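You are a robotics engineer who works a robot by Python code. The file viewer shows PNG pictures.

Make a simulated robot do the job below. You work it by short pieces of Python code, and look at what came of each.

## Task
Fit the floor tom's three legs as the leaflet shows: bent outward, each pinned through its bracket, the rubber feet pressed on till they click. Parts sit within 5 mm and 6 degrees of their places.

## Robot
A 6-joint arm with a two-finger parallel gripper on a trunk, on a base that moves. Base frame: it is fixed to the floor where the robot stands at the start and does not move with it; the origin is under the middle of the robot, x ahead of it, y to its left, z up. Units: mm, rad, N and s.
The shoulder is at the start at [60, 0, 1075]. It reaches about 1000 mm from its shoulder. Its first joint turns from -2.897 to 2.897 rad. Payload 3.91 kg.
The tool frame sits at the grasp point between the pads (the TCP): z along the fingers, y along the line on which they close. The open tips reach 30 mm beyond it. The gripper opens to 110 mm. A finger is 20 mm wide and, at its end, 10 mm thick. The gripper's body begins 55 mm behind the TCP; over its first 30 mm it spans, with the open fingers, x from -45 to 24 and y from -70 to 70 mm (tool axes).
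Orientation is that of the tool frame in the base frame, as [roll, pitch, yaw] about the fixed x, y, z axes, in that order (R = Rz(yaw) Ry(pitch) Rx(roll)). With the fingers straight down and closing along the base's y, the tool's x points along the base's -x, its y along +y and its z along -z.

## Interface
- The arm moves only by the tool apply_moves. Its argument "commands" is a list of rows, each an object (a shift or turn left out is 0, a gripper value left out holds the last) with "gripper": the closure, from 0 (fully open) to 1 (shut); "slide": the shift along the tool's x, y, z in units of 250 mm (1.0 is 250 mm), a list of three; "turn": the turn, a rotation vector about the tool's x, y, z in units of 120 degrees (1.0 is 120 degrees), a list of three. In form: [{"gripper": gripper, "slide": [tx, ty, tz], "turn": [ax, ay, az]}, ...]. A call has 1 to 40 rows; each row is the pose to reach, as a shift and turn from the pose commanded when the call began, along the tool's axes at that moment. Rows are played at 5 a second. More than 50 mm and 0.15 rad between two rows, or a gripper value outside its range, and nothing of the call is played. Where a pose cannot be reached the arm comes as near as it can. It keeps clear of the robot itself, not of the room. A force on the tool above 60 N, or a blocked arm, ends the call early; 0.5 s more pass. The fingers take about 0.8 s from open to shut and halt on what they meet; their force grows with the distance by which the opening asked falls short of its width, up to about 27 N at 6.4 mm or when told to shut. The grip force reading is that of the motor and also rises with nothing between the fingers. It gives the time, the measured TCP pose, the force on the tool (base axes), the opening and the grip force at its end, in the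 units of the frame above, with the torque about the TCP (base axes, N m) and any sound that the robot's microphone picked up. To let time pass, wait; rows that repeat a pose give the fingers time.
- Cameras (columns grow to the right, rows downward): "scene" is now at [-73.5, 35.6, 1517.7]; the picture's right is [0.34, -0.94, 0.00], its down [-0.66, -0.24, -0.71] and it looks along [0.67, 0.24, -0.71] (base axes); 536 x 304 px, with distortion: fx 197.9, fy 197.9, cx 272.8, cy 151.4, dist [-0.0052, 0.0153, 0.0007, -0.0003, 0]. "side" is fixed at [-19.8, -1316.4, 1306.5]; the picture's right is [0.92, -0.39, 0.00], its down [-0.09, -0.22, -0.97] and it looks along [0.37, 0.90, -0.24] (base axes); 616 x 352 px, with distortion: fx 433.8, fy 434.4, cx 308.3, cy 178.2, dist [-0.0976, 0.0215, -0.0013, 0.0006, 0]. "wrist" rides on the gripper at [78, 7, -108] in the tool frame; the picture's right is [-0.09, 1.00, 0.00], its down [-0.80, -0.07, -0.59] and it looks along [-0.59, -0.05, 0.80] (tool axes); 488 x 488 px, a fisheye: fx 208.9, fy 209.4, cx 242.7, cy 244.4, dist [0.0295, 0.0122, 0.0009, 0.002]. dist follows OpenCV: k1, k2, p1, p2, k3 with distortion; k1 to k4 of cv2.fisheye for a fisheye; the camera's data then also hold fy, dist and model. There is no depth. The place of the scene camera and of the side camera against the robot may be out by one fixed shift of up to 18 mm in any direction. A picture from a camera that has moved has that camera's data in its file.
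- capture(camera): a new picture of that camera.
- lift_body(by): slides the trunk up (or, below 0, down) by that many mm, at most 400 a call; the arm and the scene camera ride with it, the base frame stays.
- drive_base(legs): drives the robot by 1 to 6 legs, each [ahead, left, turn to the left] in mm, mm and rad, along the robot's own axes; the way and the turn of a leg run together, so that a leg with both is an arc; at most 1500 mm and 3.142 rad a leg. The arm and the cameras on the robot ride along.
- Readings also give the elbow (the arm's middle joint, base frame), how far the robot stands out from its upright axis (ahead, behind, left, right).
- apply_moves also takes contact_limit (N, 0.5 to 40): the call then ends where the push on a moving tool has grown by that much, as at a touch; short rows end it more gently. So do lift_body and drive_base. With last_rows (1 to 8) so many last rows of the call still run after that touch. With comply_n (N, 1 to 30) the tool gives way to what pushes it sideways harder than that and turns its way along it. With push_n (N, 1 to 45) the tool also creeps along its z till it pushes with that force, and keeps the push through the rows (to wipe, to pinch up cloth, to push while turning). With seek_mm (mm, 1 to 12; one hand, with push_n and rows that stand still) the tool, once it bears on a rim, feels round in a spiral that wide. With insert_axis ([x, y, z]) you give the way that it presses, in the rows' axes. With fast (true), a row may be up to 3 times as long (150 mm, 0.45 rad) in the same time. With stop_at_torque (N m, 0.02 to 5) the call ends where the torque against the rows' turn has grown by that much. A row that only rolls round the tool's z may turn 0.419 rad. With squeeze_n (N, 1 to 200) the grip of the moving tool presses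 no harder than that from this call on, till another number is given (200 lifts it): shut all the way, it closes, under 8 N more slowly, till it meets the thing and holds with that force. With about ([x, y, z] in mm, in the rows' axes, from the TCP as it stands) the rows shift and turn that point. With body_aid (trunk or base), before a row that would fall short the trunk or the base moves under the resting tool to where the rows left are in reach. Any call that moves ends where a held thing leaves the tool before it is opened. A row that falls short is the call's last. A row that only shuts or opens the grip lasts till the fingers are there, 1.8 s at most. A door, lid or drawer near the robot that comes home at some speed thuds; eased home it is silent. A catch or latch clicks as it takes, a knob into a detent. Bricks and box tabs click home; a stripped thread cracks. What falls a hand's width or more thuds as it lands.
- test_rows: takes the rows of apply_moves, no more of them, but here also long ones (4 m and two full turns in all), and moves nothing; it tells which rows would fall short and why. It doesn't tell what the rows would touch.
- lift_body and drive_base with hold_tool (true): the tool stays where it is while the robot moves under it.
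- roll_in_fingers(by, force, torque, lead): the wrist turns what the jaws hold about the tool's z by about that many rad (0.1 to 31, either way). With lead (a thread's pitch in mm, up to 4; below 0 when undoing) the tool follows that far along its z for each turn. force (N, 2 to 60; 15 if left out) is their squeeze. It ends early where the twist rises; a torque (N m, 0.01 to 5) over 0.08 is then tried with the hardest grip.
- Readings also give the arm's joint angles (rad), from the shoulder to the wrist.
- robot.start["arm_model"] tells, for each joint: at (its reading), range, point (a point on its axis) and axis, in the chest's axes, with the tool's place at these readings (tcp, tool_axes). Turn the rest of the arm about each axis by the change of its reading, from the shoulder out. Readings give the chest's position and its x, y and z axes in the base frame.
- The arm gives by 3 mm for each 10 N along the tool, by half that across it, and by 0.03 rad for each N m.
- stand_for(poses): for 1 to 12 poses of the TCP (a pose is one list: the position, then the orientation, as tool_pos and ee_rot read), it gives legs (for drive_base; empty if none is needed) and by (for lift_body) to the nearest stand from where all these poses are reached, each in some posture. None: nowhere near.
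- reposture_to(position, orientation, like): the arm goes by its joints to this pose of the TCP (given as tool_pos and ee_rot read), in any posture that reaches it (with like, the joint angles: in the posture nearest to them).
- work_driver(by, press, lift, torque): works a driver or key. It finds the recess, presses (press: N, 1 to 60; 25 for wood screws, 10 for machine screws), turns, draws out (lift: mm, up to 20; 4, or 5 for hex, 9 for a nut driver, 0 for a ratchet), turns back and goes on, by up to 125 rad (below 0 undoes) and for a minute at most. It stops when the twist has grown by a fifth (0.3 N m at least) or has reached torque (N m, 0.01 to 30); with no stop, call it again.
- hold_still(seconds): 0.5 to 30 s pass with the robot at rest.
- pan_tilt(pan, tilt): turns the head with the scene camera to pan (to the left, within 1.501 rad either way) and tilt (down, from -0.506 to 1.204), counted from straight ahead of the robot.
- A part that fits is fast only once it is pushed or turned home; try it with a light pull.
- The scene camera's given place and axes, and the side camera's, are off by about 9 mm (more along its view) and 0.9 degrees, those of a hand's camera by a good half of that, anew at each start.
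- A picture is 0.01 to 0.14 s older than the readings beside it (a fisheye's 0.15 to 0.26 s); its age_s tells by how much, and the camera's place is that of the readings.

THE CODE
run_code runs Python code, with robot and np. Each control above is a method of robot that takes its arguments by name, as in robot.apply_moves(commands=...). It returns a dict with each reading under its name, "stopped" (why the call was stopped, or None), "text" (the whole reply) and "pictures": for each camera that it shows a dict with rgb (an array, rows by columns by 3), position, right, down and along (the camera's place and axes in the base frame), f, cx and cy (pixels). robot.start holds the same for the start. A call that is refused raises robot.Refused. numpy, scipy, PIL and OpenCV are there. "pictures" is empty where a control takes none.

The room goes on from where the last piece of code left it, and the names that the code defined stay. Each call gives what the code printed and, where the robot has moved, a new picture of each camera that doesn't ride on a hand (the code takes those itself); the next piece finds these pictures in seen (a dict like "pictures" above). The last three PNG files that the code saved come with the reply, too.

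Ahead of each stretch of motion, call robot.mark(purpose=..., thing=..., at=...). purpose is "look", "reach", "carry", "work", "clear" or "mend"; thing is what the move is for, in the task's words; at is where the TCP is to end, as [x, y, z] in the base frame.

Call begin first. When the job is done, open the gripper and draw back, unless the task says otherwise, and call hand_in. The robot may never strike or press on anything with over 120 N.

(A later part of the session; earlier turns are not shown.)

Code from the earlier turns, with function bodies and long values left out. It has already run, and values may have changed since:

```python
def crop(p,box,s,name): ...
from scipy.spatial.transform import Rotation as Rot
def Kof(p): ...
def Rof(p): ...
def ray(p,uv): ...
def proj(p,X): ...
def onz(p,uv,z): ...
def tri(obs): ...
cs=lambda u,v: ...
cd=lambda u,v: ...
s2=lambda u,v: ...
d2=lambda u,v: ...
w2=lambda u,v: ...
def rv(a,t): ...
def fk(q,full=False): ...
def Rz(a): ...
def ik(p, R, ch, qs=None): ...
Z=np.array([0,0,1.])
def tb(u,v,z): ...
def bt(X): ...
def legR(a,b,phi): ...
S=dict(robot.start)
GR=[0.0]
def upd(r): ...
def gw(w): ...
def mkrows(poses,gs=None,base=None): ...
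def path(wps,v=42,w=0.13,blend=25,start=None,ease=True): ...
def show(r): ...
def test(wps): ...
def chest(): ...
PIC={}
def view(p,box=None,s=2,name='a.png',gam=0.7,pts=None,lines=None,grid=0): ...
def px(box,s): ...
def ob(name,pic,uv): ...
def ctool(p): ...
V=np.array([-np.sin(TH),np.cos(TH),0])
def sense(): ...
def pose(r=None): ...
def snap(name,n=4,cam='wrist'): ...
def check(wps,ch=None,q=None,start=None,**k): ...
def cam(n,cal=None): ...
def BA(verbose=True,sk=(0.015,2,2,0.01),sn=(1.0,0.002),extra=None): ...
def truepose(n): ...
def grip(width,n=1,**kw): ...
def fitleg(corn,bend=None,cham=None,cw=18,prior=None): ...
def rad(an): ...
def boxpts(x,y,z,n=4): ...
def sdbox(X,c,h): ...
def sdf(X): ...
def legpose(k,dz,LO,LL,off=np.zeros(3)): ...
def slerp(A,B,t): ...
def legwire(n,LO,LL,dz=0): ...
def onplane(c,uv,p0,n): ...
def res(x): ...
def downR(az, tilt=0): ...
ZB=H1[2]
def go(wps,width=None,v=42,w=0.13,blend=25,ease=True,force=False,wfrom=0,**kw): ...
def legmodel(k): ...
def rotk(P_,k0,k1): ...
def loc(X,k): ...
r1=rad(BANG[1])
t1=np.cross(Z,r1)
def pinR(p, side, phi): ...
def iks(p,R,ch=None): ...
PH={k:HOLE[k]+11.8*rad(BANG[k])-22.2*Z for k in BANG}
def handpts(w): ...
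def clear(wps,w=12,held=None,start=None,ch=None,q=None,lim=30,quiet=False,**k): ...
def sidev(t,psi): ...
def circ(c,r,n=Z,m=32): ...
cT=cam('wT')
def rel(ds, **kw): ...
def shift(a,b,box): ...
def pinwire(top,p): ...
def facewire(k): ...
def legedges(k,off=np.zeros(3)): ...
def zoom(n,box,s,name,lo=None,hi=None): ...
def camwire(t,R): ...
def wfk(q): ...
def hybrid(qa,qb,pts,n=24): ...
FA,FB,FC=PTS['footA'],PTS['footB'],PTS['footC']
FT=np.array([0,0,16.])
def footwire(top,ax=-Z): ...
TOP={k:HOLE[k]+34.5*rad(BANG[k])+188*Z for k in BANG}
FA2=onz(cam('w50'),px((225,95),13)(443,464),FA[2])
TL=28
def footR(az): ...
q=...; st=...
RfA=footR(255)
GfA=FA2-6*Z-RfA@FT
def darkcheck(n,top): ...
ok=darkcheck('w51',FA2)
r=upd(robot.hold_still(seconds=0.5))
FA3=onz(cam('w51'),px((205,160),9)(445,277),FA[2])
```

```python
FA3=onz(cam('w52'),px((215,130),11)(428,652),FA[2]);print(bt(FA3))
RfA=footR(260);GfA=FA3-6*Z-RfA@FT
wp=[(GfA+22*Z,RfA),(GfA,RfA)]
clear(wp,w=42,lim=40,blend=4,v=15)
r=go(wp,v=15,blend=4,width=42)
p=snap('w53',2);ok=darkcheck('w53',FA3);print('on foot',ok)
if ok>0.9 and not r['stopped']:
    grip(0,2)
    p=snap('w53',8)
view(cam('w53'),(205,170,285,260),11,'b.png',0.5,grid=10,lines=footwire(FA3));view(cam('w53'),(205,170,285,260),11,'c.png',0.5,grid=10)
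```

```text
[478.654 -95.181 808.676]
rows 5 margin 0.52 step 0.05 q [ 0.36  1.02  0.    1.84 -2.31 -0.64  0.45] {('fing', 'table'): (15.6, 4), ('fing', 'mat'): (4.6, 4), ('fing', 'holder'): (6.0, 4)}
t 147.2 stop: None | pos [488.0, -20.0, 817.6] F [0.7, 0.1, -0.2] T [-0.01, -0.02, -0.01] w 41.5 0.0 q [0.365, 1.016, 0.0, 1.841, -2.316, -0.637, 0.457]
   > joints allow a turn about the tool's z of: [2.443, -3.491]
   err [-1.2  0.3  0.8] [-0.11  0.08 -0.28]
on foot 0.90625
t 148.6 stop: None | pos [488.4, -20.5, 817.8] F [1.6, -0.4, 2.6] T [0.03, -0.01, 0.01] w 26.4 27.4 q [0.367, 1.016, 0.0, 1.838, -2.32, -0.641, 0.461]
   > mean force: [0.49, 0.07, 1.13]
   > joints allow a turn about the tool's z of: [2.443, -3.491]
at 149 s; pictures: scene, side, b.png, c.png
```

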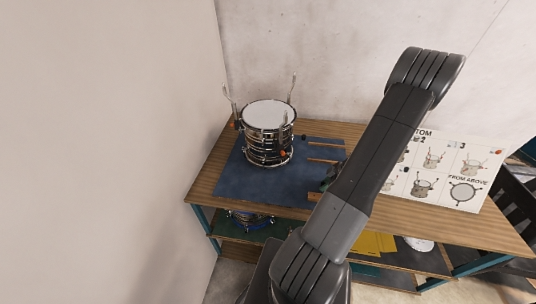

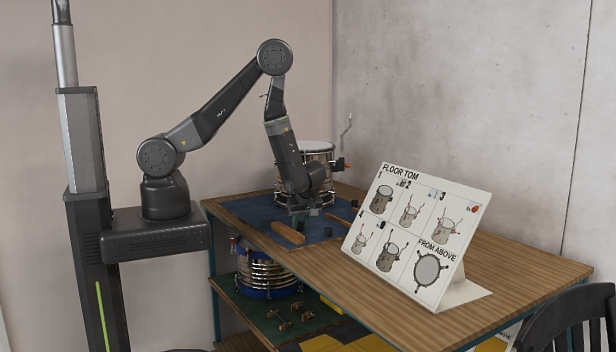

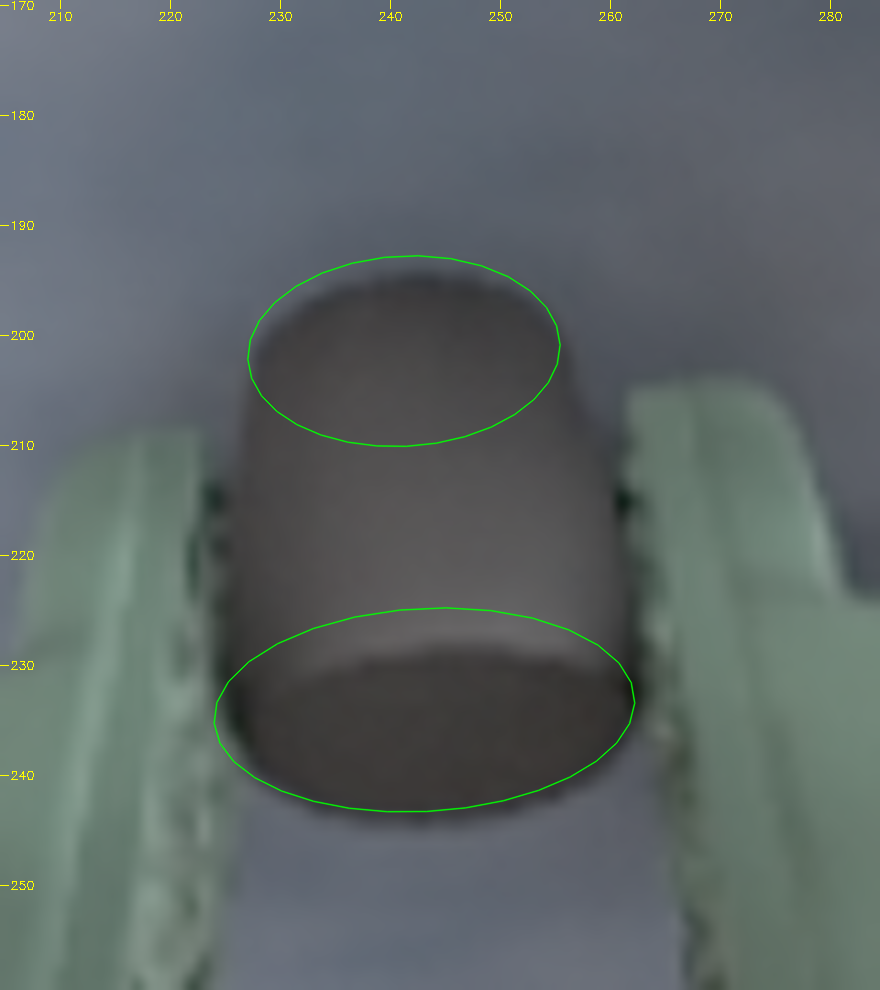

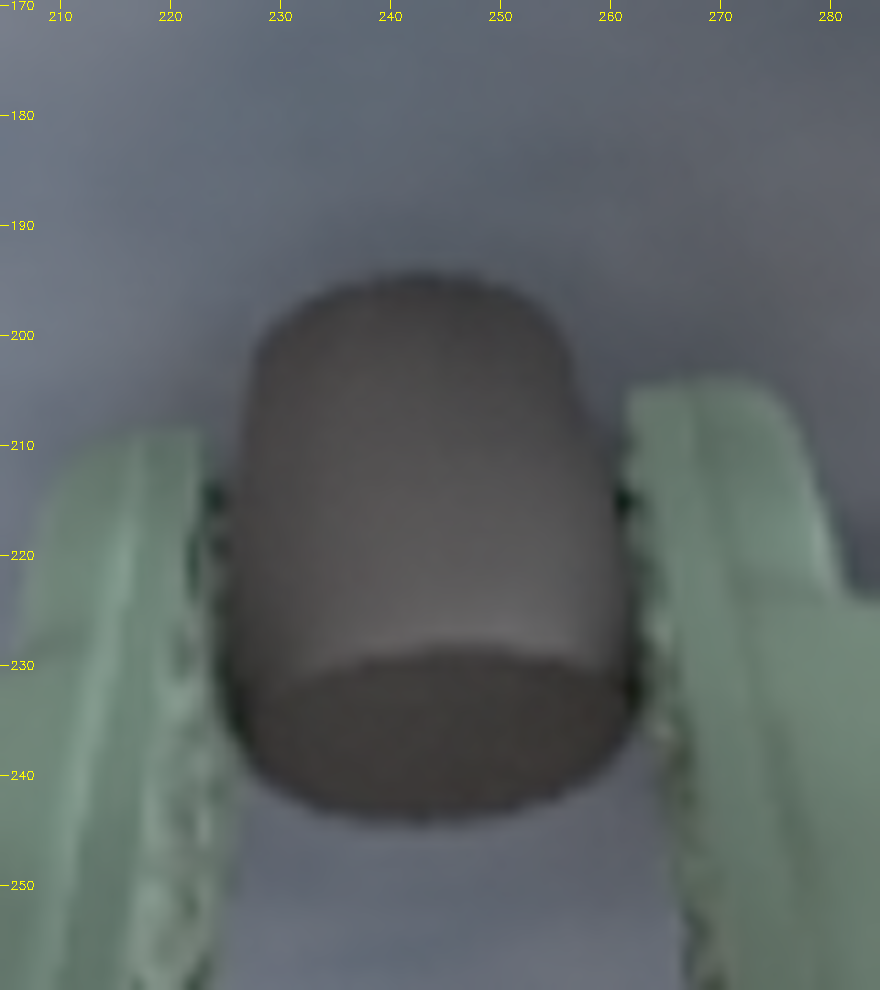

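```python
def footin(n,uv):
    c=cam(n);t,R=PIC[n]['tool'];top=(onz(c,uv,FA[2])-t)@R;ax=R.T@-Z;return top,ax
ftop,fax=footin('w53',px((205,170),11)(436,737));print(ftop,fax,FT-6*fax)
fax=RfA.T@-Z;fbot=ftop+28*fax
Rl=footR(260);Pl=TOP[1]+20*Z-Rl@fbot;p0,R0_=pose()
wp=[(p0+60*Z,R0_),(Pl+15*Z-70*V,Rl),(Pl+12*Z,Rl),(Pl,Rl)]
clear(wp,w=26,held=np.array([fbot+[0,12,0],fbot-[0,12,0],fbot+[11,0,-6],fbot-[11,0,-6]]),lim=40,blend=10)
robot.mark(purpose='carry',thing='first rubber foot',at=(Pl-40*Z).tolist())
def go(wps,width=None,v=42,w=0.13,blend=25,ease=True,force=False,wfrom=0,settle=0,**kw):
    ps=path(wps,v,w,blend,ease=ease);gs=None;ps=ps+[ps[-1]]*settle
    tr=robot.test_rows(commands=mkrows(ps[::-1][::1+len(ps)//41][::-1]))['text']
    if 'every row is in reach' not in tr:
        print(tr)
        if not force: raise RuntimeError('not moved')
    if width is not None: gs=GR[0]+(gw(width)-GR[0])*np.clip((np.arange(1,len(ps)+1)-wfrom)/max(1,min(5,(len(ps)-wfrom)*0.6)),0,1);GR[0]=gw(width)
    base=None
    for i in range(0,len(ps),40):
        r=upd(robot.apply_moves(commands=mkrows(ps[i:i+40],None if gs is None else np.clip(gs[i:i+40],0,1),base),**kw));base=ps[i:i+40][-1]
        if r['stopped']: break
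    sense();show(r);p,R=pose();print('   err',(p-wps[-1][0]).round(1),np.degrees(Rot.from_matrix(R@wps[-1][1].T).as_rotvec()).round(2))
    return r
r=go(wp,blend=10,settle=1)
p=snap('w54',8);view(cam('w54'),s=2.2);view(cam('w54'),(200,90,300,250),8,'b.png',0.6,grid=10,lines=legedges(1)+pinwire(PH[1]+22.5*r1,-r1));view(cam('w54'),(215,140,275,215),15,'c.png',0.7,grid=10)
```

```text
[-4.85  -0.271 12.962] [ 0.469 -0.002  0.883] [-2.811  0.013 10.699]
rows 14 margin 0.21 step 0.1 q [-0.03  0.31  0.    1.54 -2.63 -1.31  1.46] {('fing', 'table'): (30.4, 0), ('fing', 'mat'): (19.4, 0), ('fing', 'holder'): (19.3, 0), ('held', 'table'): (24.3, 0), ('held', 'mat'): (13.3, 0), ('held', 'holder'): (32.3, 0), ('held', 'leg1'): (15.2, 13), ('fing', 'leg1'): (21.2, 13)}
t 152.5 stop: None | pos [482.2, 163.6, 1200.9] F [0.6, -0.8, 0.1] T [0.03, 0.0, -0.01] w 26.4 27.1 q [-0.024, 0.307, 0.0, 1.548, -2.635, -1.302, 1.457]
   > joints allow a turn about the tool's z of: [1.396, -4.363]
   err [-1.6  1.9 -1.4] [ 0.   -0.2   0.03]
at 153 s; pictures: scene, side, a.png, b.png, c.png
```

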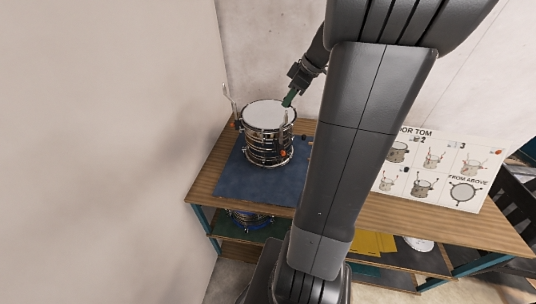

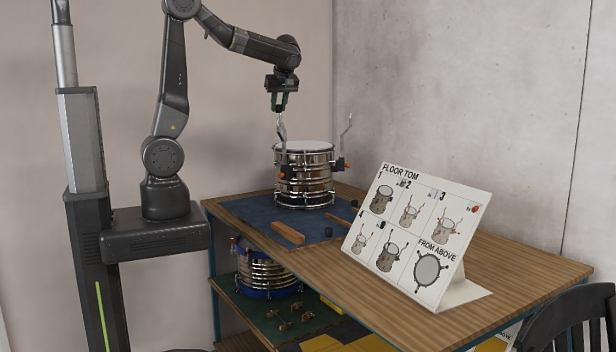

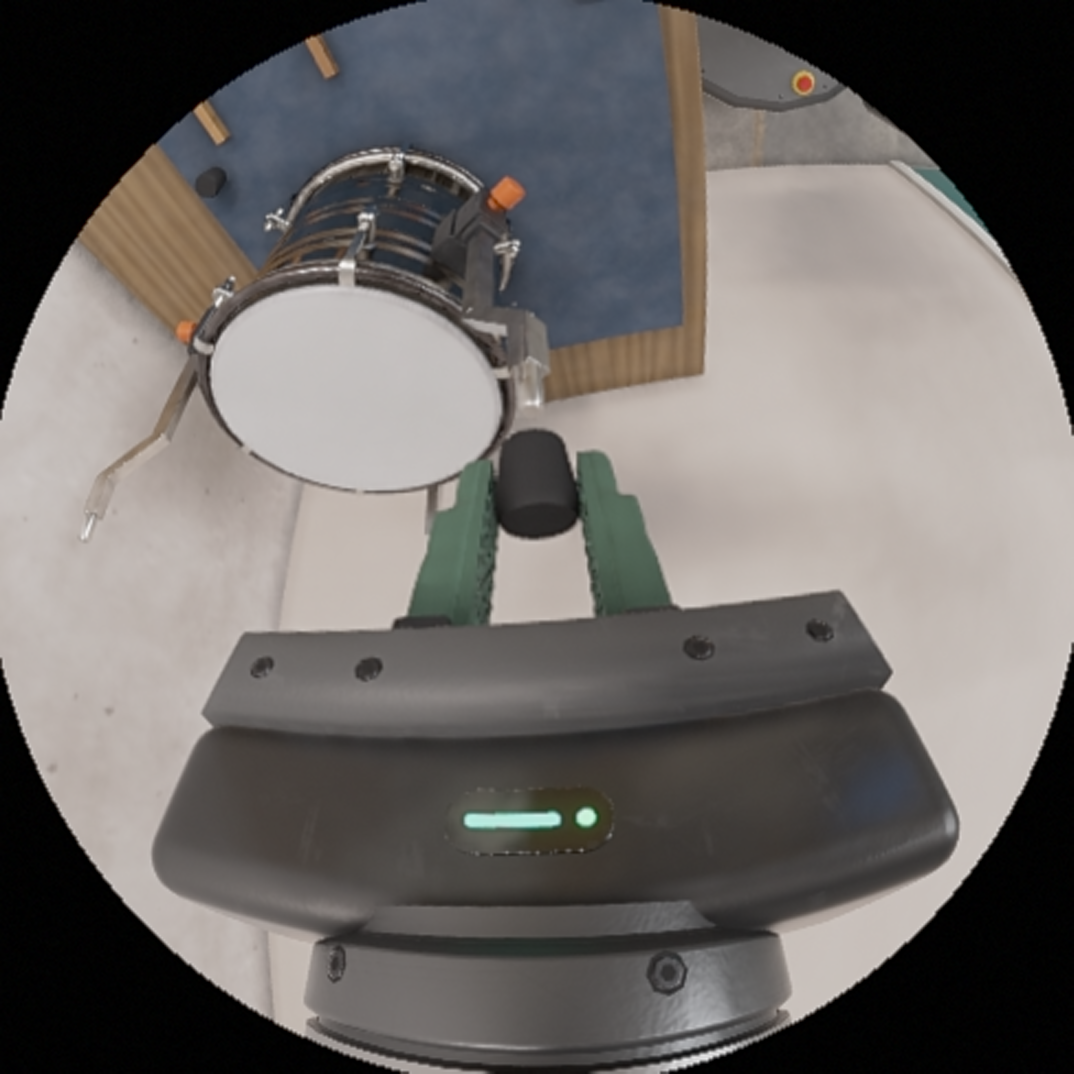

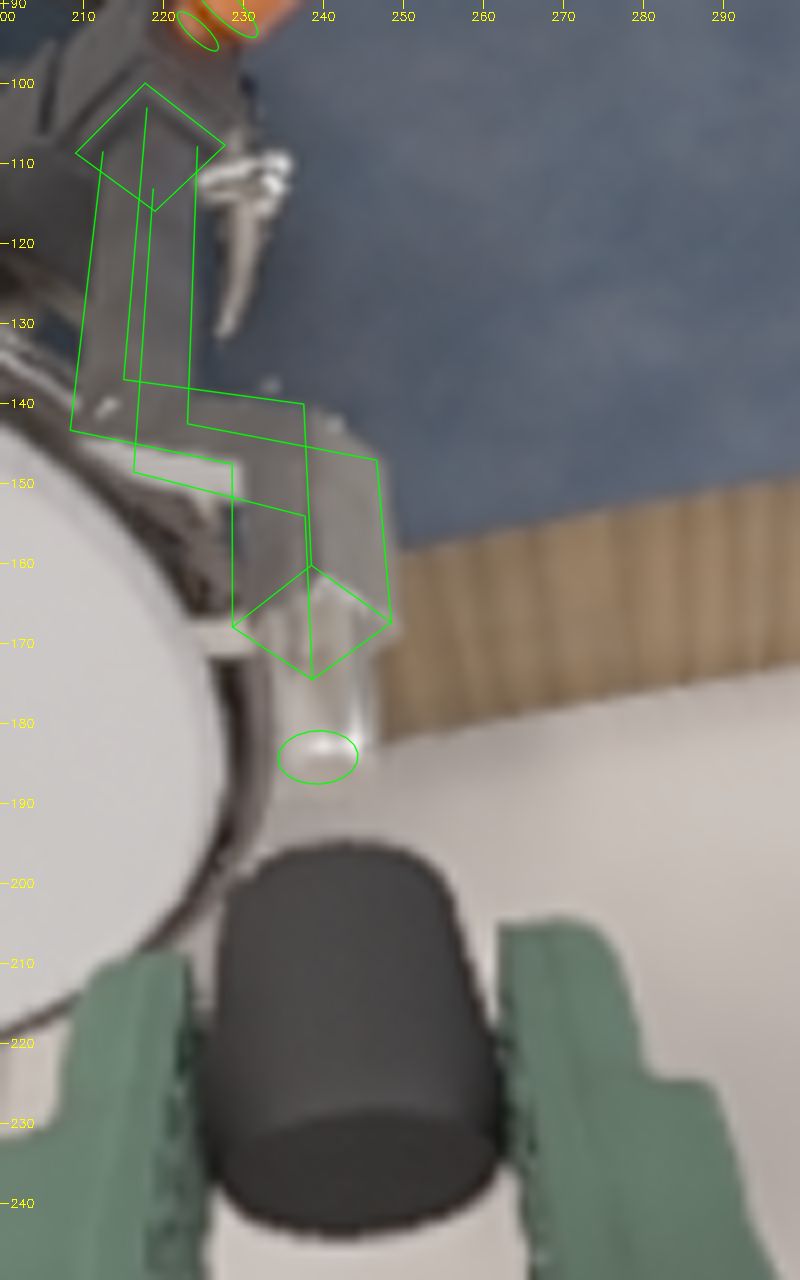

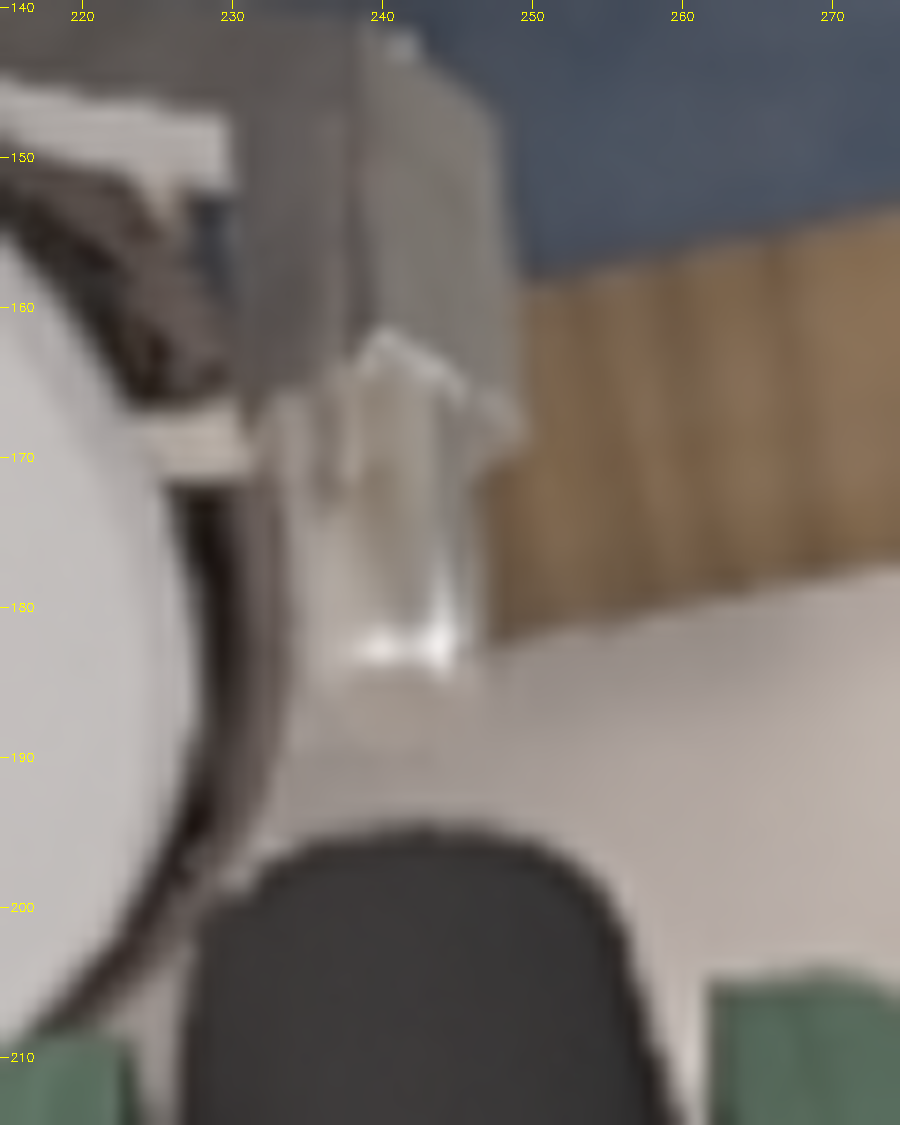

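```python
view(cam('w54'),(195,70,250,120),16,'c.png',0.6,grid=10,lines=pinwire(PH[1]+22.5*r1,-r1))
f=px((215,140),15);c=cam('w54');Y=onz(c,[f(228,425),f(381,328),f(525,425)],ZB+168.5);print(loc(Y,1),loc(onz(c,f(387,690),ZB+188),1))
Tm=(Y[0]+Y[2])/2+19.5*Z;t,R=pose();print('foot',loc(t+R@fbot,1))
A=Tm+6*Z-Rl@fbot;B=Tm-21*Z-Rl@fbot
robot.mark(purpose='work',thing='first rubber foot',at=B.tolist())
r=go([(A,Rl),(B,Rl)],v=4,blend=0,contact_limit=8)
t,R=pose();print('foot',loc(t+R@fbot,1))
p=snap('w55',6);view(cam('w55'),(205,150,285,260),9,'b.png',0.5,grid=10)
```

```text
[[ 29.2   5.3 168.5]
 [ 40.4   4.1 168.5]
 [ 40.7  -7.2 168.5]] [ 34.   -1.7 188. ]
foot [ 34.4  -2.4 206.6]
t 154.7 stop: stopped in row 8: the force on the tool changed by as much as was asked; the commanded pose now lies on the row's line, as far along as the tool got | pos [483.3, 162.3, 1181.2] F [-0.3, -0.4, 1.3] T [0.06, 0.03, -0.04] w 26.4 27.1 q [-0.021, 0.323, 0.0, 1.585, -2.627, -1.258, 1.426]
   > joints allow a turn about the tool's z of: [1.571, -4.363]
   > stopped in row 8: the force on the tool changed by as much as was asked; the commanded pose now lies on the row's line, as far along as the tool got
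   err [-0.5 -2.  21.1] [-0.04 -0.33  0.01]
foot [ 36.4   0.4 188.1]
at 155 s; pictures: scene, side, c.png, b.png
```

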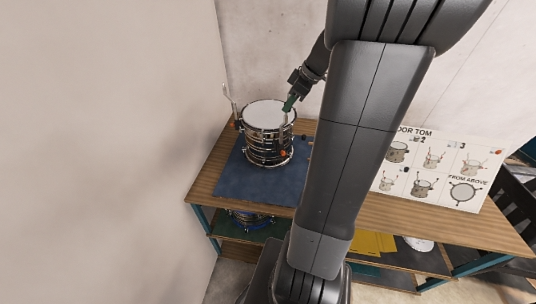

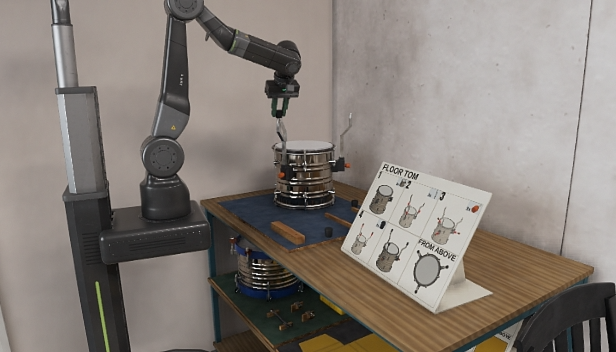

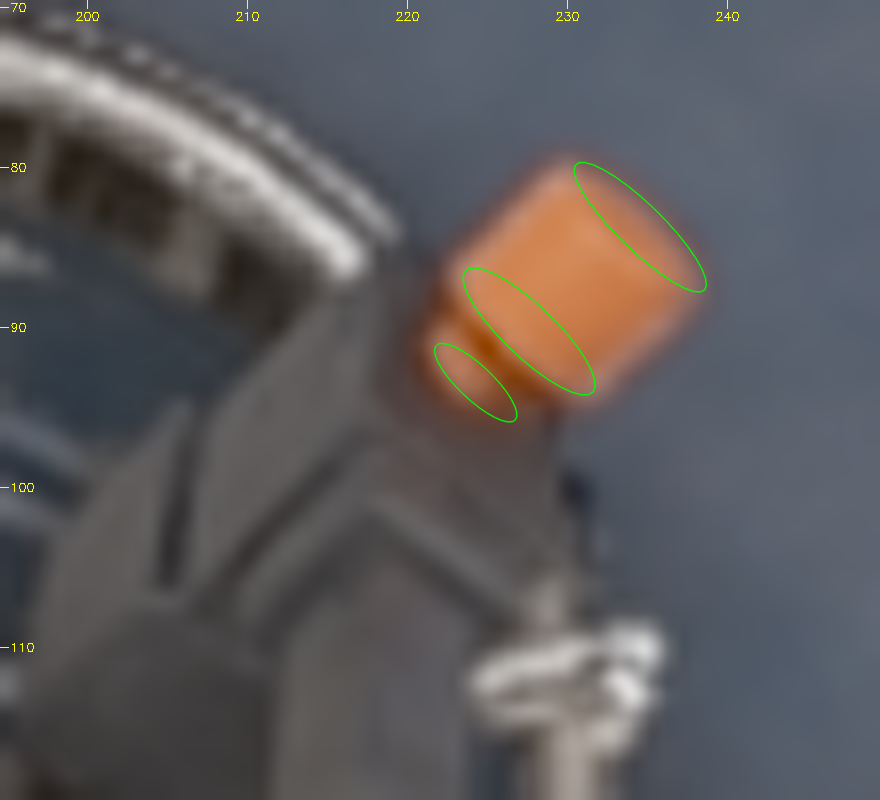

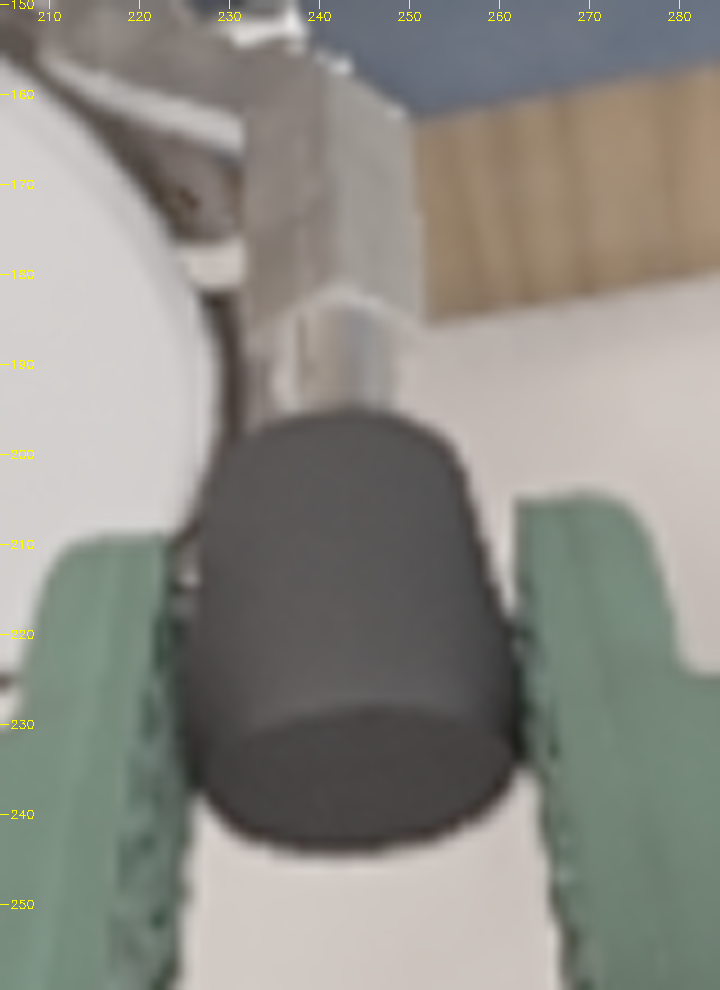

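```python
view(cam('w55'),(220,165,265,210),20,'a.png',0.8,grid=5)
f=px((205,150),9);t,R=pose()
for L in (18,19.5,21):
    Y=np.array([onplane(cT,f(*uv),fbot+L*fax,fax) for uv in((340,286),(428,340))]);d=(Y-fbot)@R.T@np.array([r1,t1,Z]).T;print(L,d.round(1),'centre',(d[0,:2]-[6,6]).round(1),(d[1,:2]-[6,-6]).round(1))
print('view dir in (r,t)',(rad(80)@r1).round(2),(rad(80)@t1).round(2))
p=snap('s6',8,'scene');view(cam('s6'),(270,85,305,130),22,'b.png',0.8,grid=5)
view(cam('w55'),(205,150,285,260),9,'c.png',0.5,grid=10,lines=[t+X@R.T for X in (circ(ftop,12,fax),circ(fbot,10.3,fax))])
```

```text
18 [[  4.5   3.5 -18. ]
 [  4.9  -7.4 -18.1]] centre [-1.5 -2.5] [-1.1 -1.4]
19.5 [[  3.4   2.3 -19.5]
 [  3.8  -8.8 -19.6]] centre [-2.6 -3.7] [-2.2 -2.8]
21 [[  2.3   1.1 -21. ]
 [  2.7 -10.1 -21.1]] centre [-3.7 -4.9] [-3.3 -4.1]
view dir in (r,t) -0.64 -0.77
at 155 s; pictures: a.png, b.png, c.png
```

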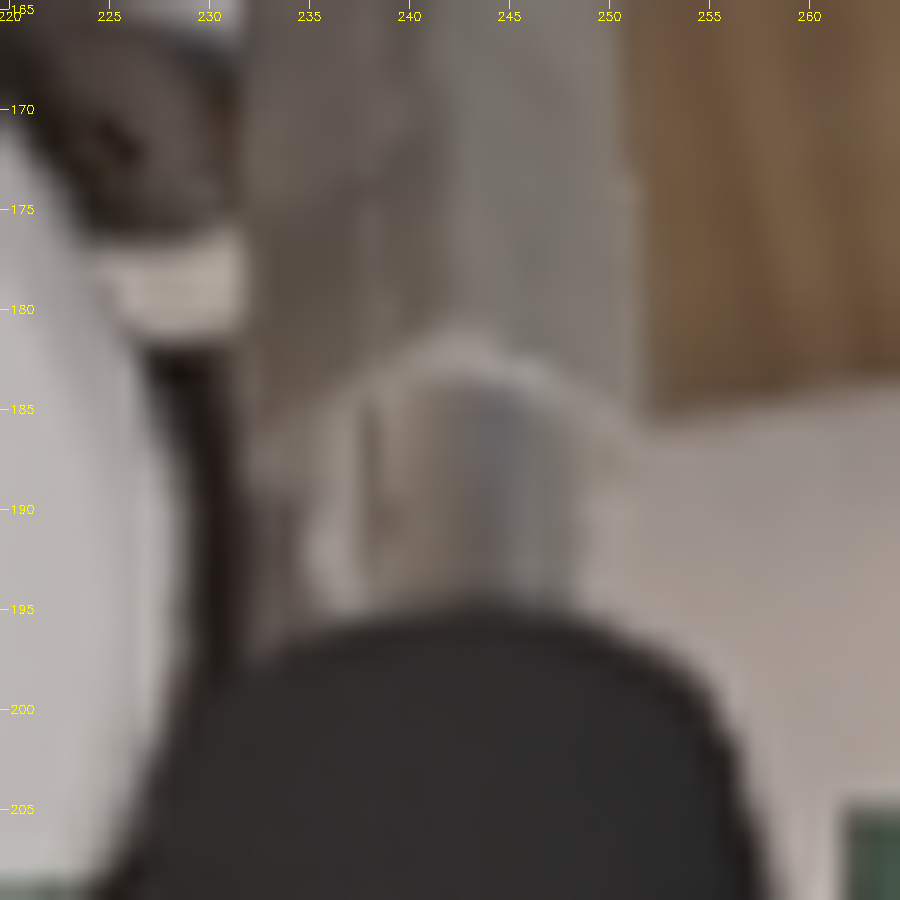

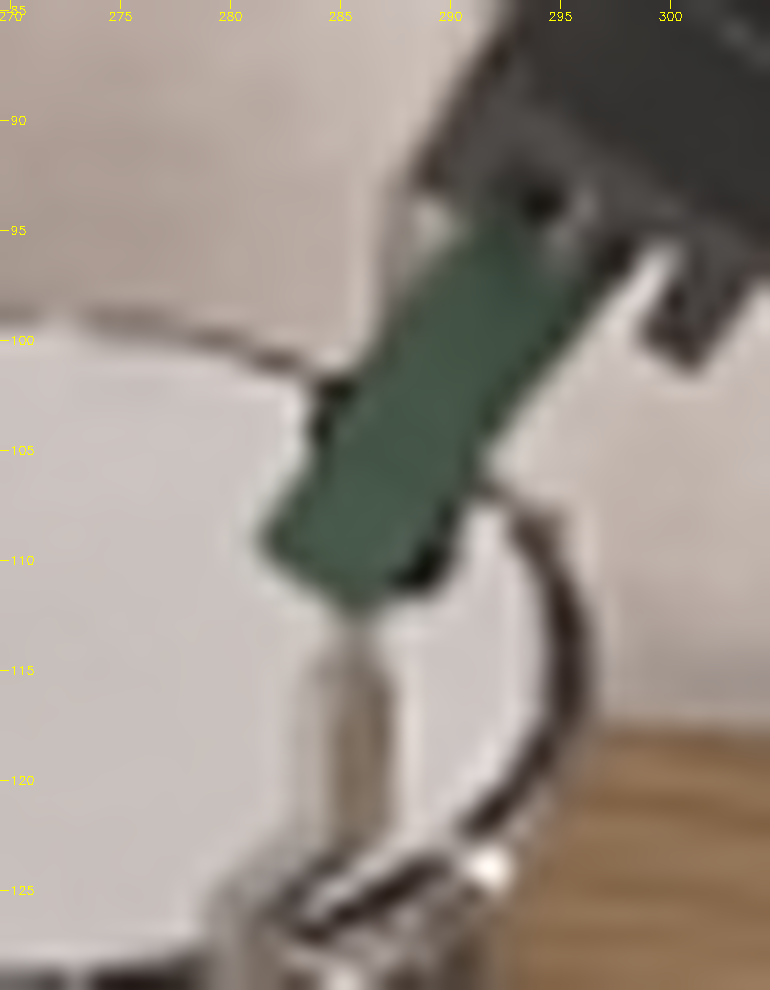

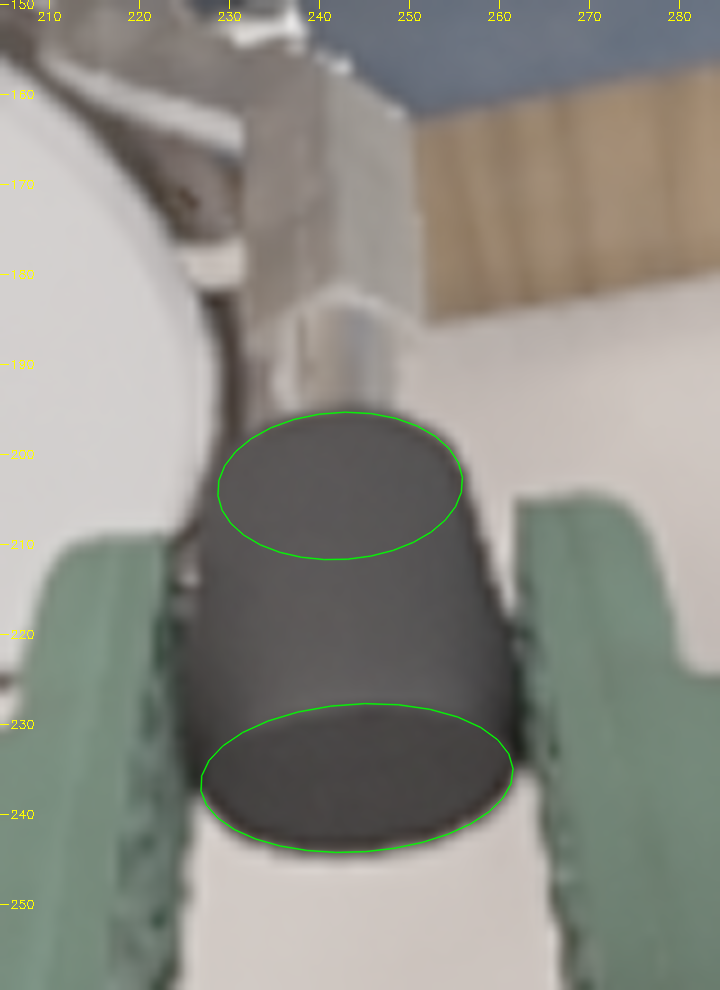

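```python
d=3.0*rad(80);W1=np.array([r1,t1,Z]).T
r=rel([d*0.5+0.9*Z,d+0.7*Z]+[d-k*Z for k in (0.8,2.5,4.5,7,10,13,16,18.5,20.5,22)],contact_limit=10)
t,R=pose();print('foot',loc(t+R@fbot,1),np.array(r['wrist_force'])@W1)
p=snap('w56',6);view(cam('w56'),(205,150,285,260),9,'b.png',0.5,grid=10)
```

```text
t 156.5 stop: stopped in row 6: the force on the tool changed by as much as was asked; the commanded pose now lies on the row's line, as far along as the tool got | pos [483.1, 164.3, 1180.7] F [0.9, 0.6, 1.1] T [-0.01, -0.02, -0.02] w 26.4 26.6 q [-0.03, 0.326, 0.0, 1.583, -2.627, -1.255, 1.433]
   > joints allow a turn about the tool's z of: [1.571, -4.363]
   > stopped in row 6: the force on the tool changed by as much as was asked; the commanded pose now lies on the row's line, as far along as the tool got
foot [ 34.2  -1.6 186.9] [-1.076  0.108  1.1  ]
at 156 s; pictures: scene, side, b.png
```

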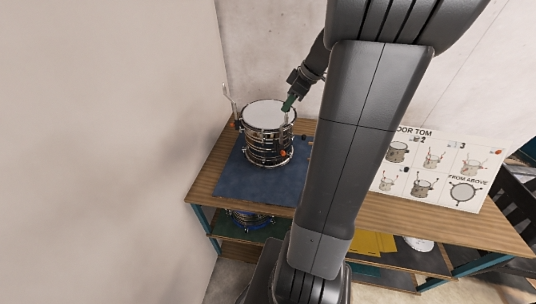

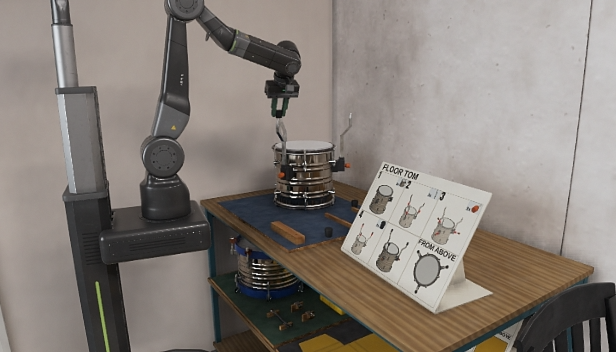

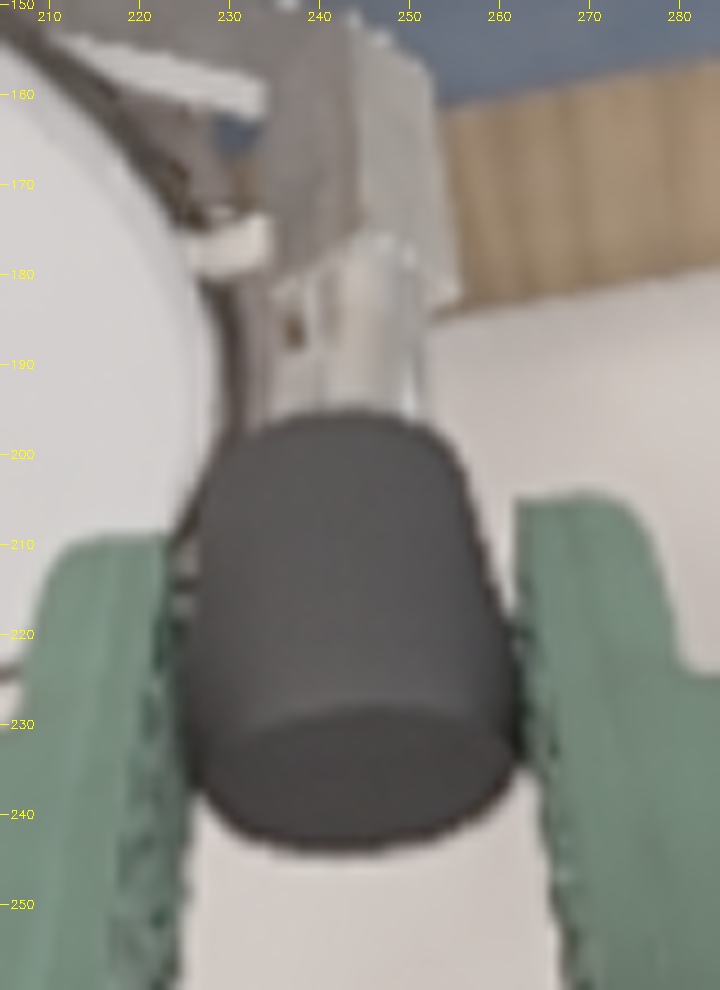

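```python
view(cam('w56'),(220,160,265,205),20,'a.png',0.9,grid=5)
f=px((205,150),9);t,R=pose()
for L in (18.5,19.5):
    Y=np.array([onplane(cT,f(*uv),fbot+L*fax,fax) for uv in((368,232),(461,291),(272,295))]);d=(Y-fbot)@R.T@W1;print(L,'centre',(d[:,:2]-[[6,6],[6,-6],[-6,6]]).round(1).tolist())
print(loc(onz(cam('w56'),[f(368,232),f(461,291),f(272,295)],ZB+168.5),1),loc(onz(cam('w55'),[f(340,286),f(428,340)],ZB+168.5),1))
p=snap('s7',8,'scene');view(cam('s7'),(270,85,305,130),22,'b.png',0.8,grid=5);print(shift('s6','s7',(278,113,291,124)),shift('s6','s7',(240,100,275,168)))
```

```text
18.5 centre [[4.5, 0.2], [5.0, 0.9], [5.3, 0.7]]
19.5 centre [[3.8, -0.6], [4.3, -0.0], [4.5, -0.1]]
[[ 44.8   4.7 168.5]
 [ 45.3  -6.6 168.5]
 [ 33.6   5.1 168.5]] [[ 39.8   2.7 168.5]
 [ 40.2  -8.3 168.5]]
(array([0.323, 0.757], dtype=float32), 0.8000092439577323) (array([ 0.021, -0.014], dtype=float32), 0.9990592845407701)
at 156 s; pictures: a.png, b.png
```

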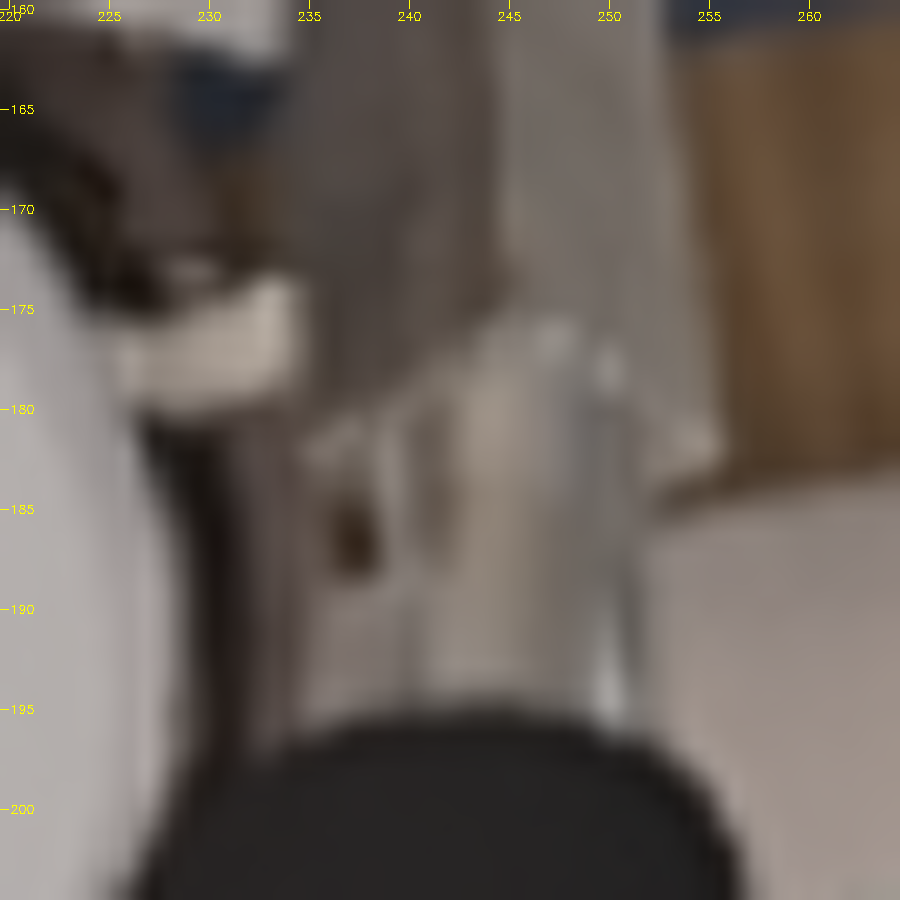

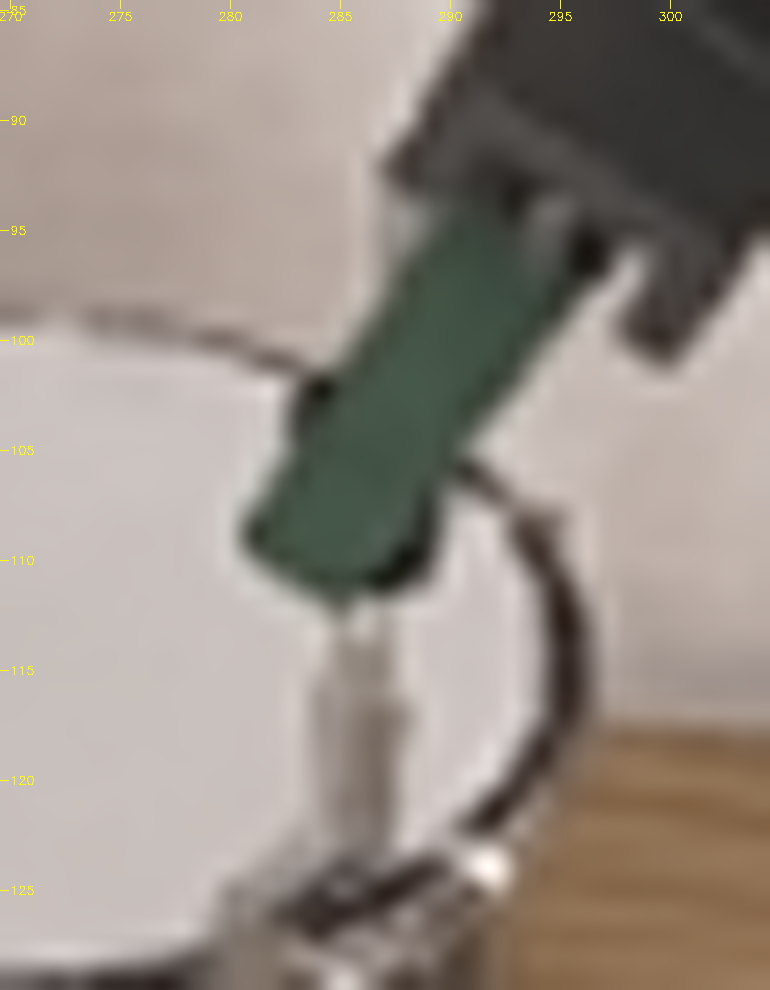

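```python
d=4.3*r1
r=rel([d*0.35-0.5*Z,d*0.7-0.8*Z,d-1.2*Z]+[d*(1-0.3*min(1,max(0,k-5)/8))-k*Z for k in (2.2,3.5,5,7,10,13,16,18.5,20.5,22)],contact_limit=10)
t,R=pose();print('foot',loc(t+R@fbot,1),np.array(r['wrist_force'])@W1)
p=snap('w57',6);view(cam('w57'),(205,150,285,260),9,'b.png',0.5,grid=10)
```

```text
t 159.6 stop: stopped in row 13: the force on the tool changed by as much as was asked; the commanded pose now lies on the row's line, as far along as the tool got | pos [481.5, 163.7, 1164.5] F [-0.7, -0.8, 1.5] T [0.01, 0.09, 0.03] w 26.4 26.8 q [-0.026, 0.337, 0.0, 1.621, -2.618, -1.216, 1.405]
   > joints allow a turn about the tool's z of: [1.571, -4.363]
   > heard: snap
   > stopped in row 13: the force on the tool changed by as much as was asked; the commanded pose now lies on the row's line, as far along as the tool got
foot [ 37.1  -2.6 171.4] [1.049 0.174 1.5  ]
at 160 s; pictures: scene, side, b.png
```

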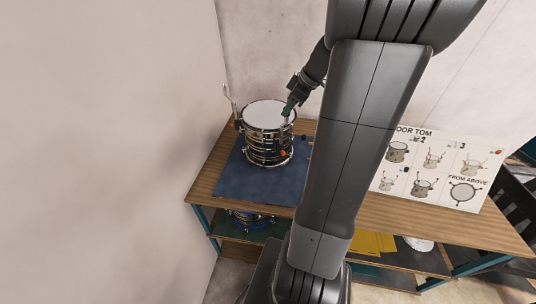

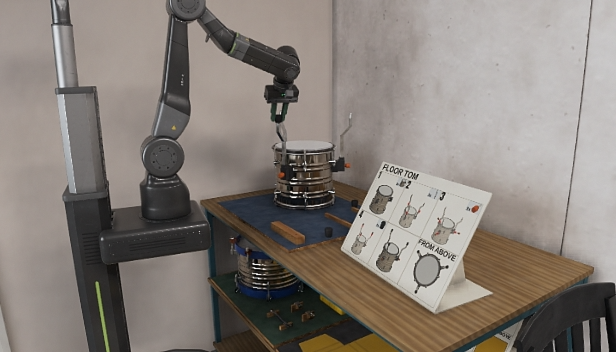

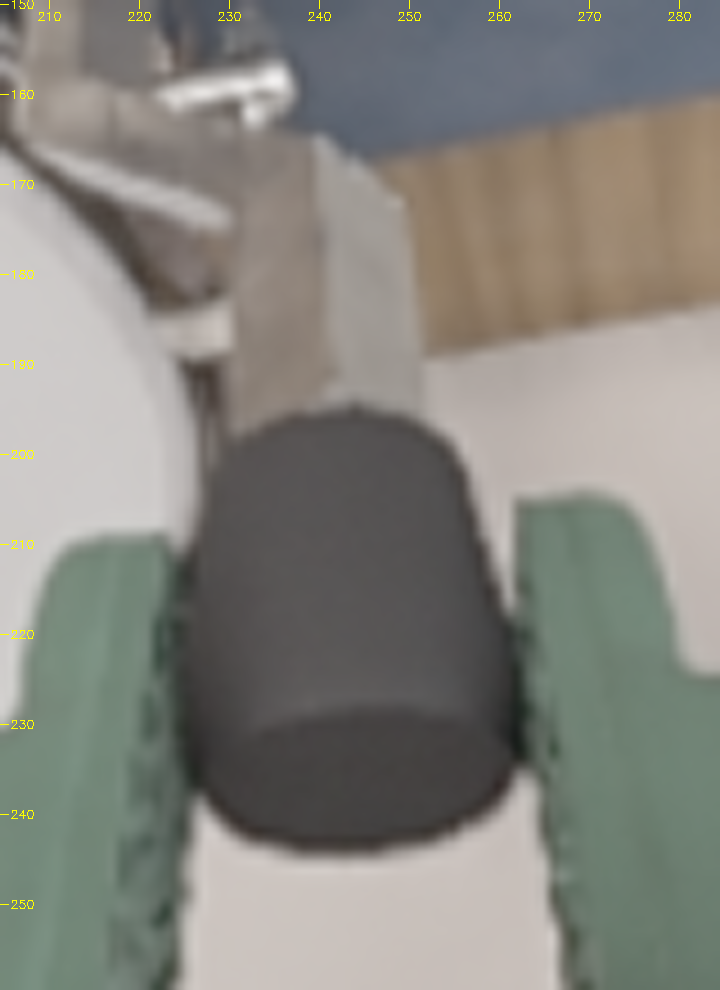

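```python
z0=S['tool_pos'][2]
r=rel([-2*Z,-4*Z,-4*Z]);print(S['tool_pos'][2]-z0)
r=rel([3.5*Z,7*Z,7*Z,7*Z]);print(S['tool_pos'][2]-z0)
p=snap('w58',6);view(cam('w58'),(205,150,285,260),9,'b.png',0.5,grid=10)
```

```text
t 160.3 stop: None | pos [481.5, 163.4, 1164.4] F [-1.2, 0.7, 11.0] T [0.06, 0.12, -0.02] w 26.4 27.1 q [-0.024, 0.339, 0.0, 1.621, -2.615, -1.216, 1.403]
   > joints allow a turn about the tool's z of: [1.571, -4.363]
-0.09999999999990905
t 161.2 stop: None | pos [481.1, 164.4, 1165.4] F [0.3, 0.6, -3.7] T [-0.06, 0.0, 0.0] w 26.4 27.2 q [-0.026, 0.335, 0.0, 1.616, -2.621, -1.223, 1.412]
   > mean force: [0.35, 0.11, -3.29]
   > joints allow a turn about the tool's z of: [1.571, -4.363]
0.900000000000091
at 161 s; pictures: scene, side, b.png
```

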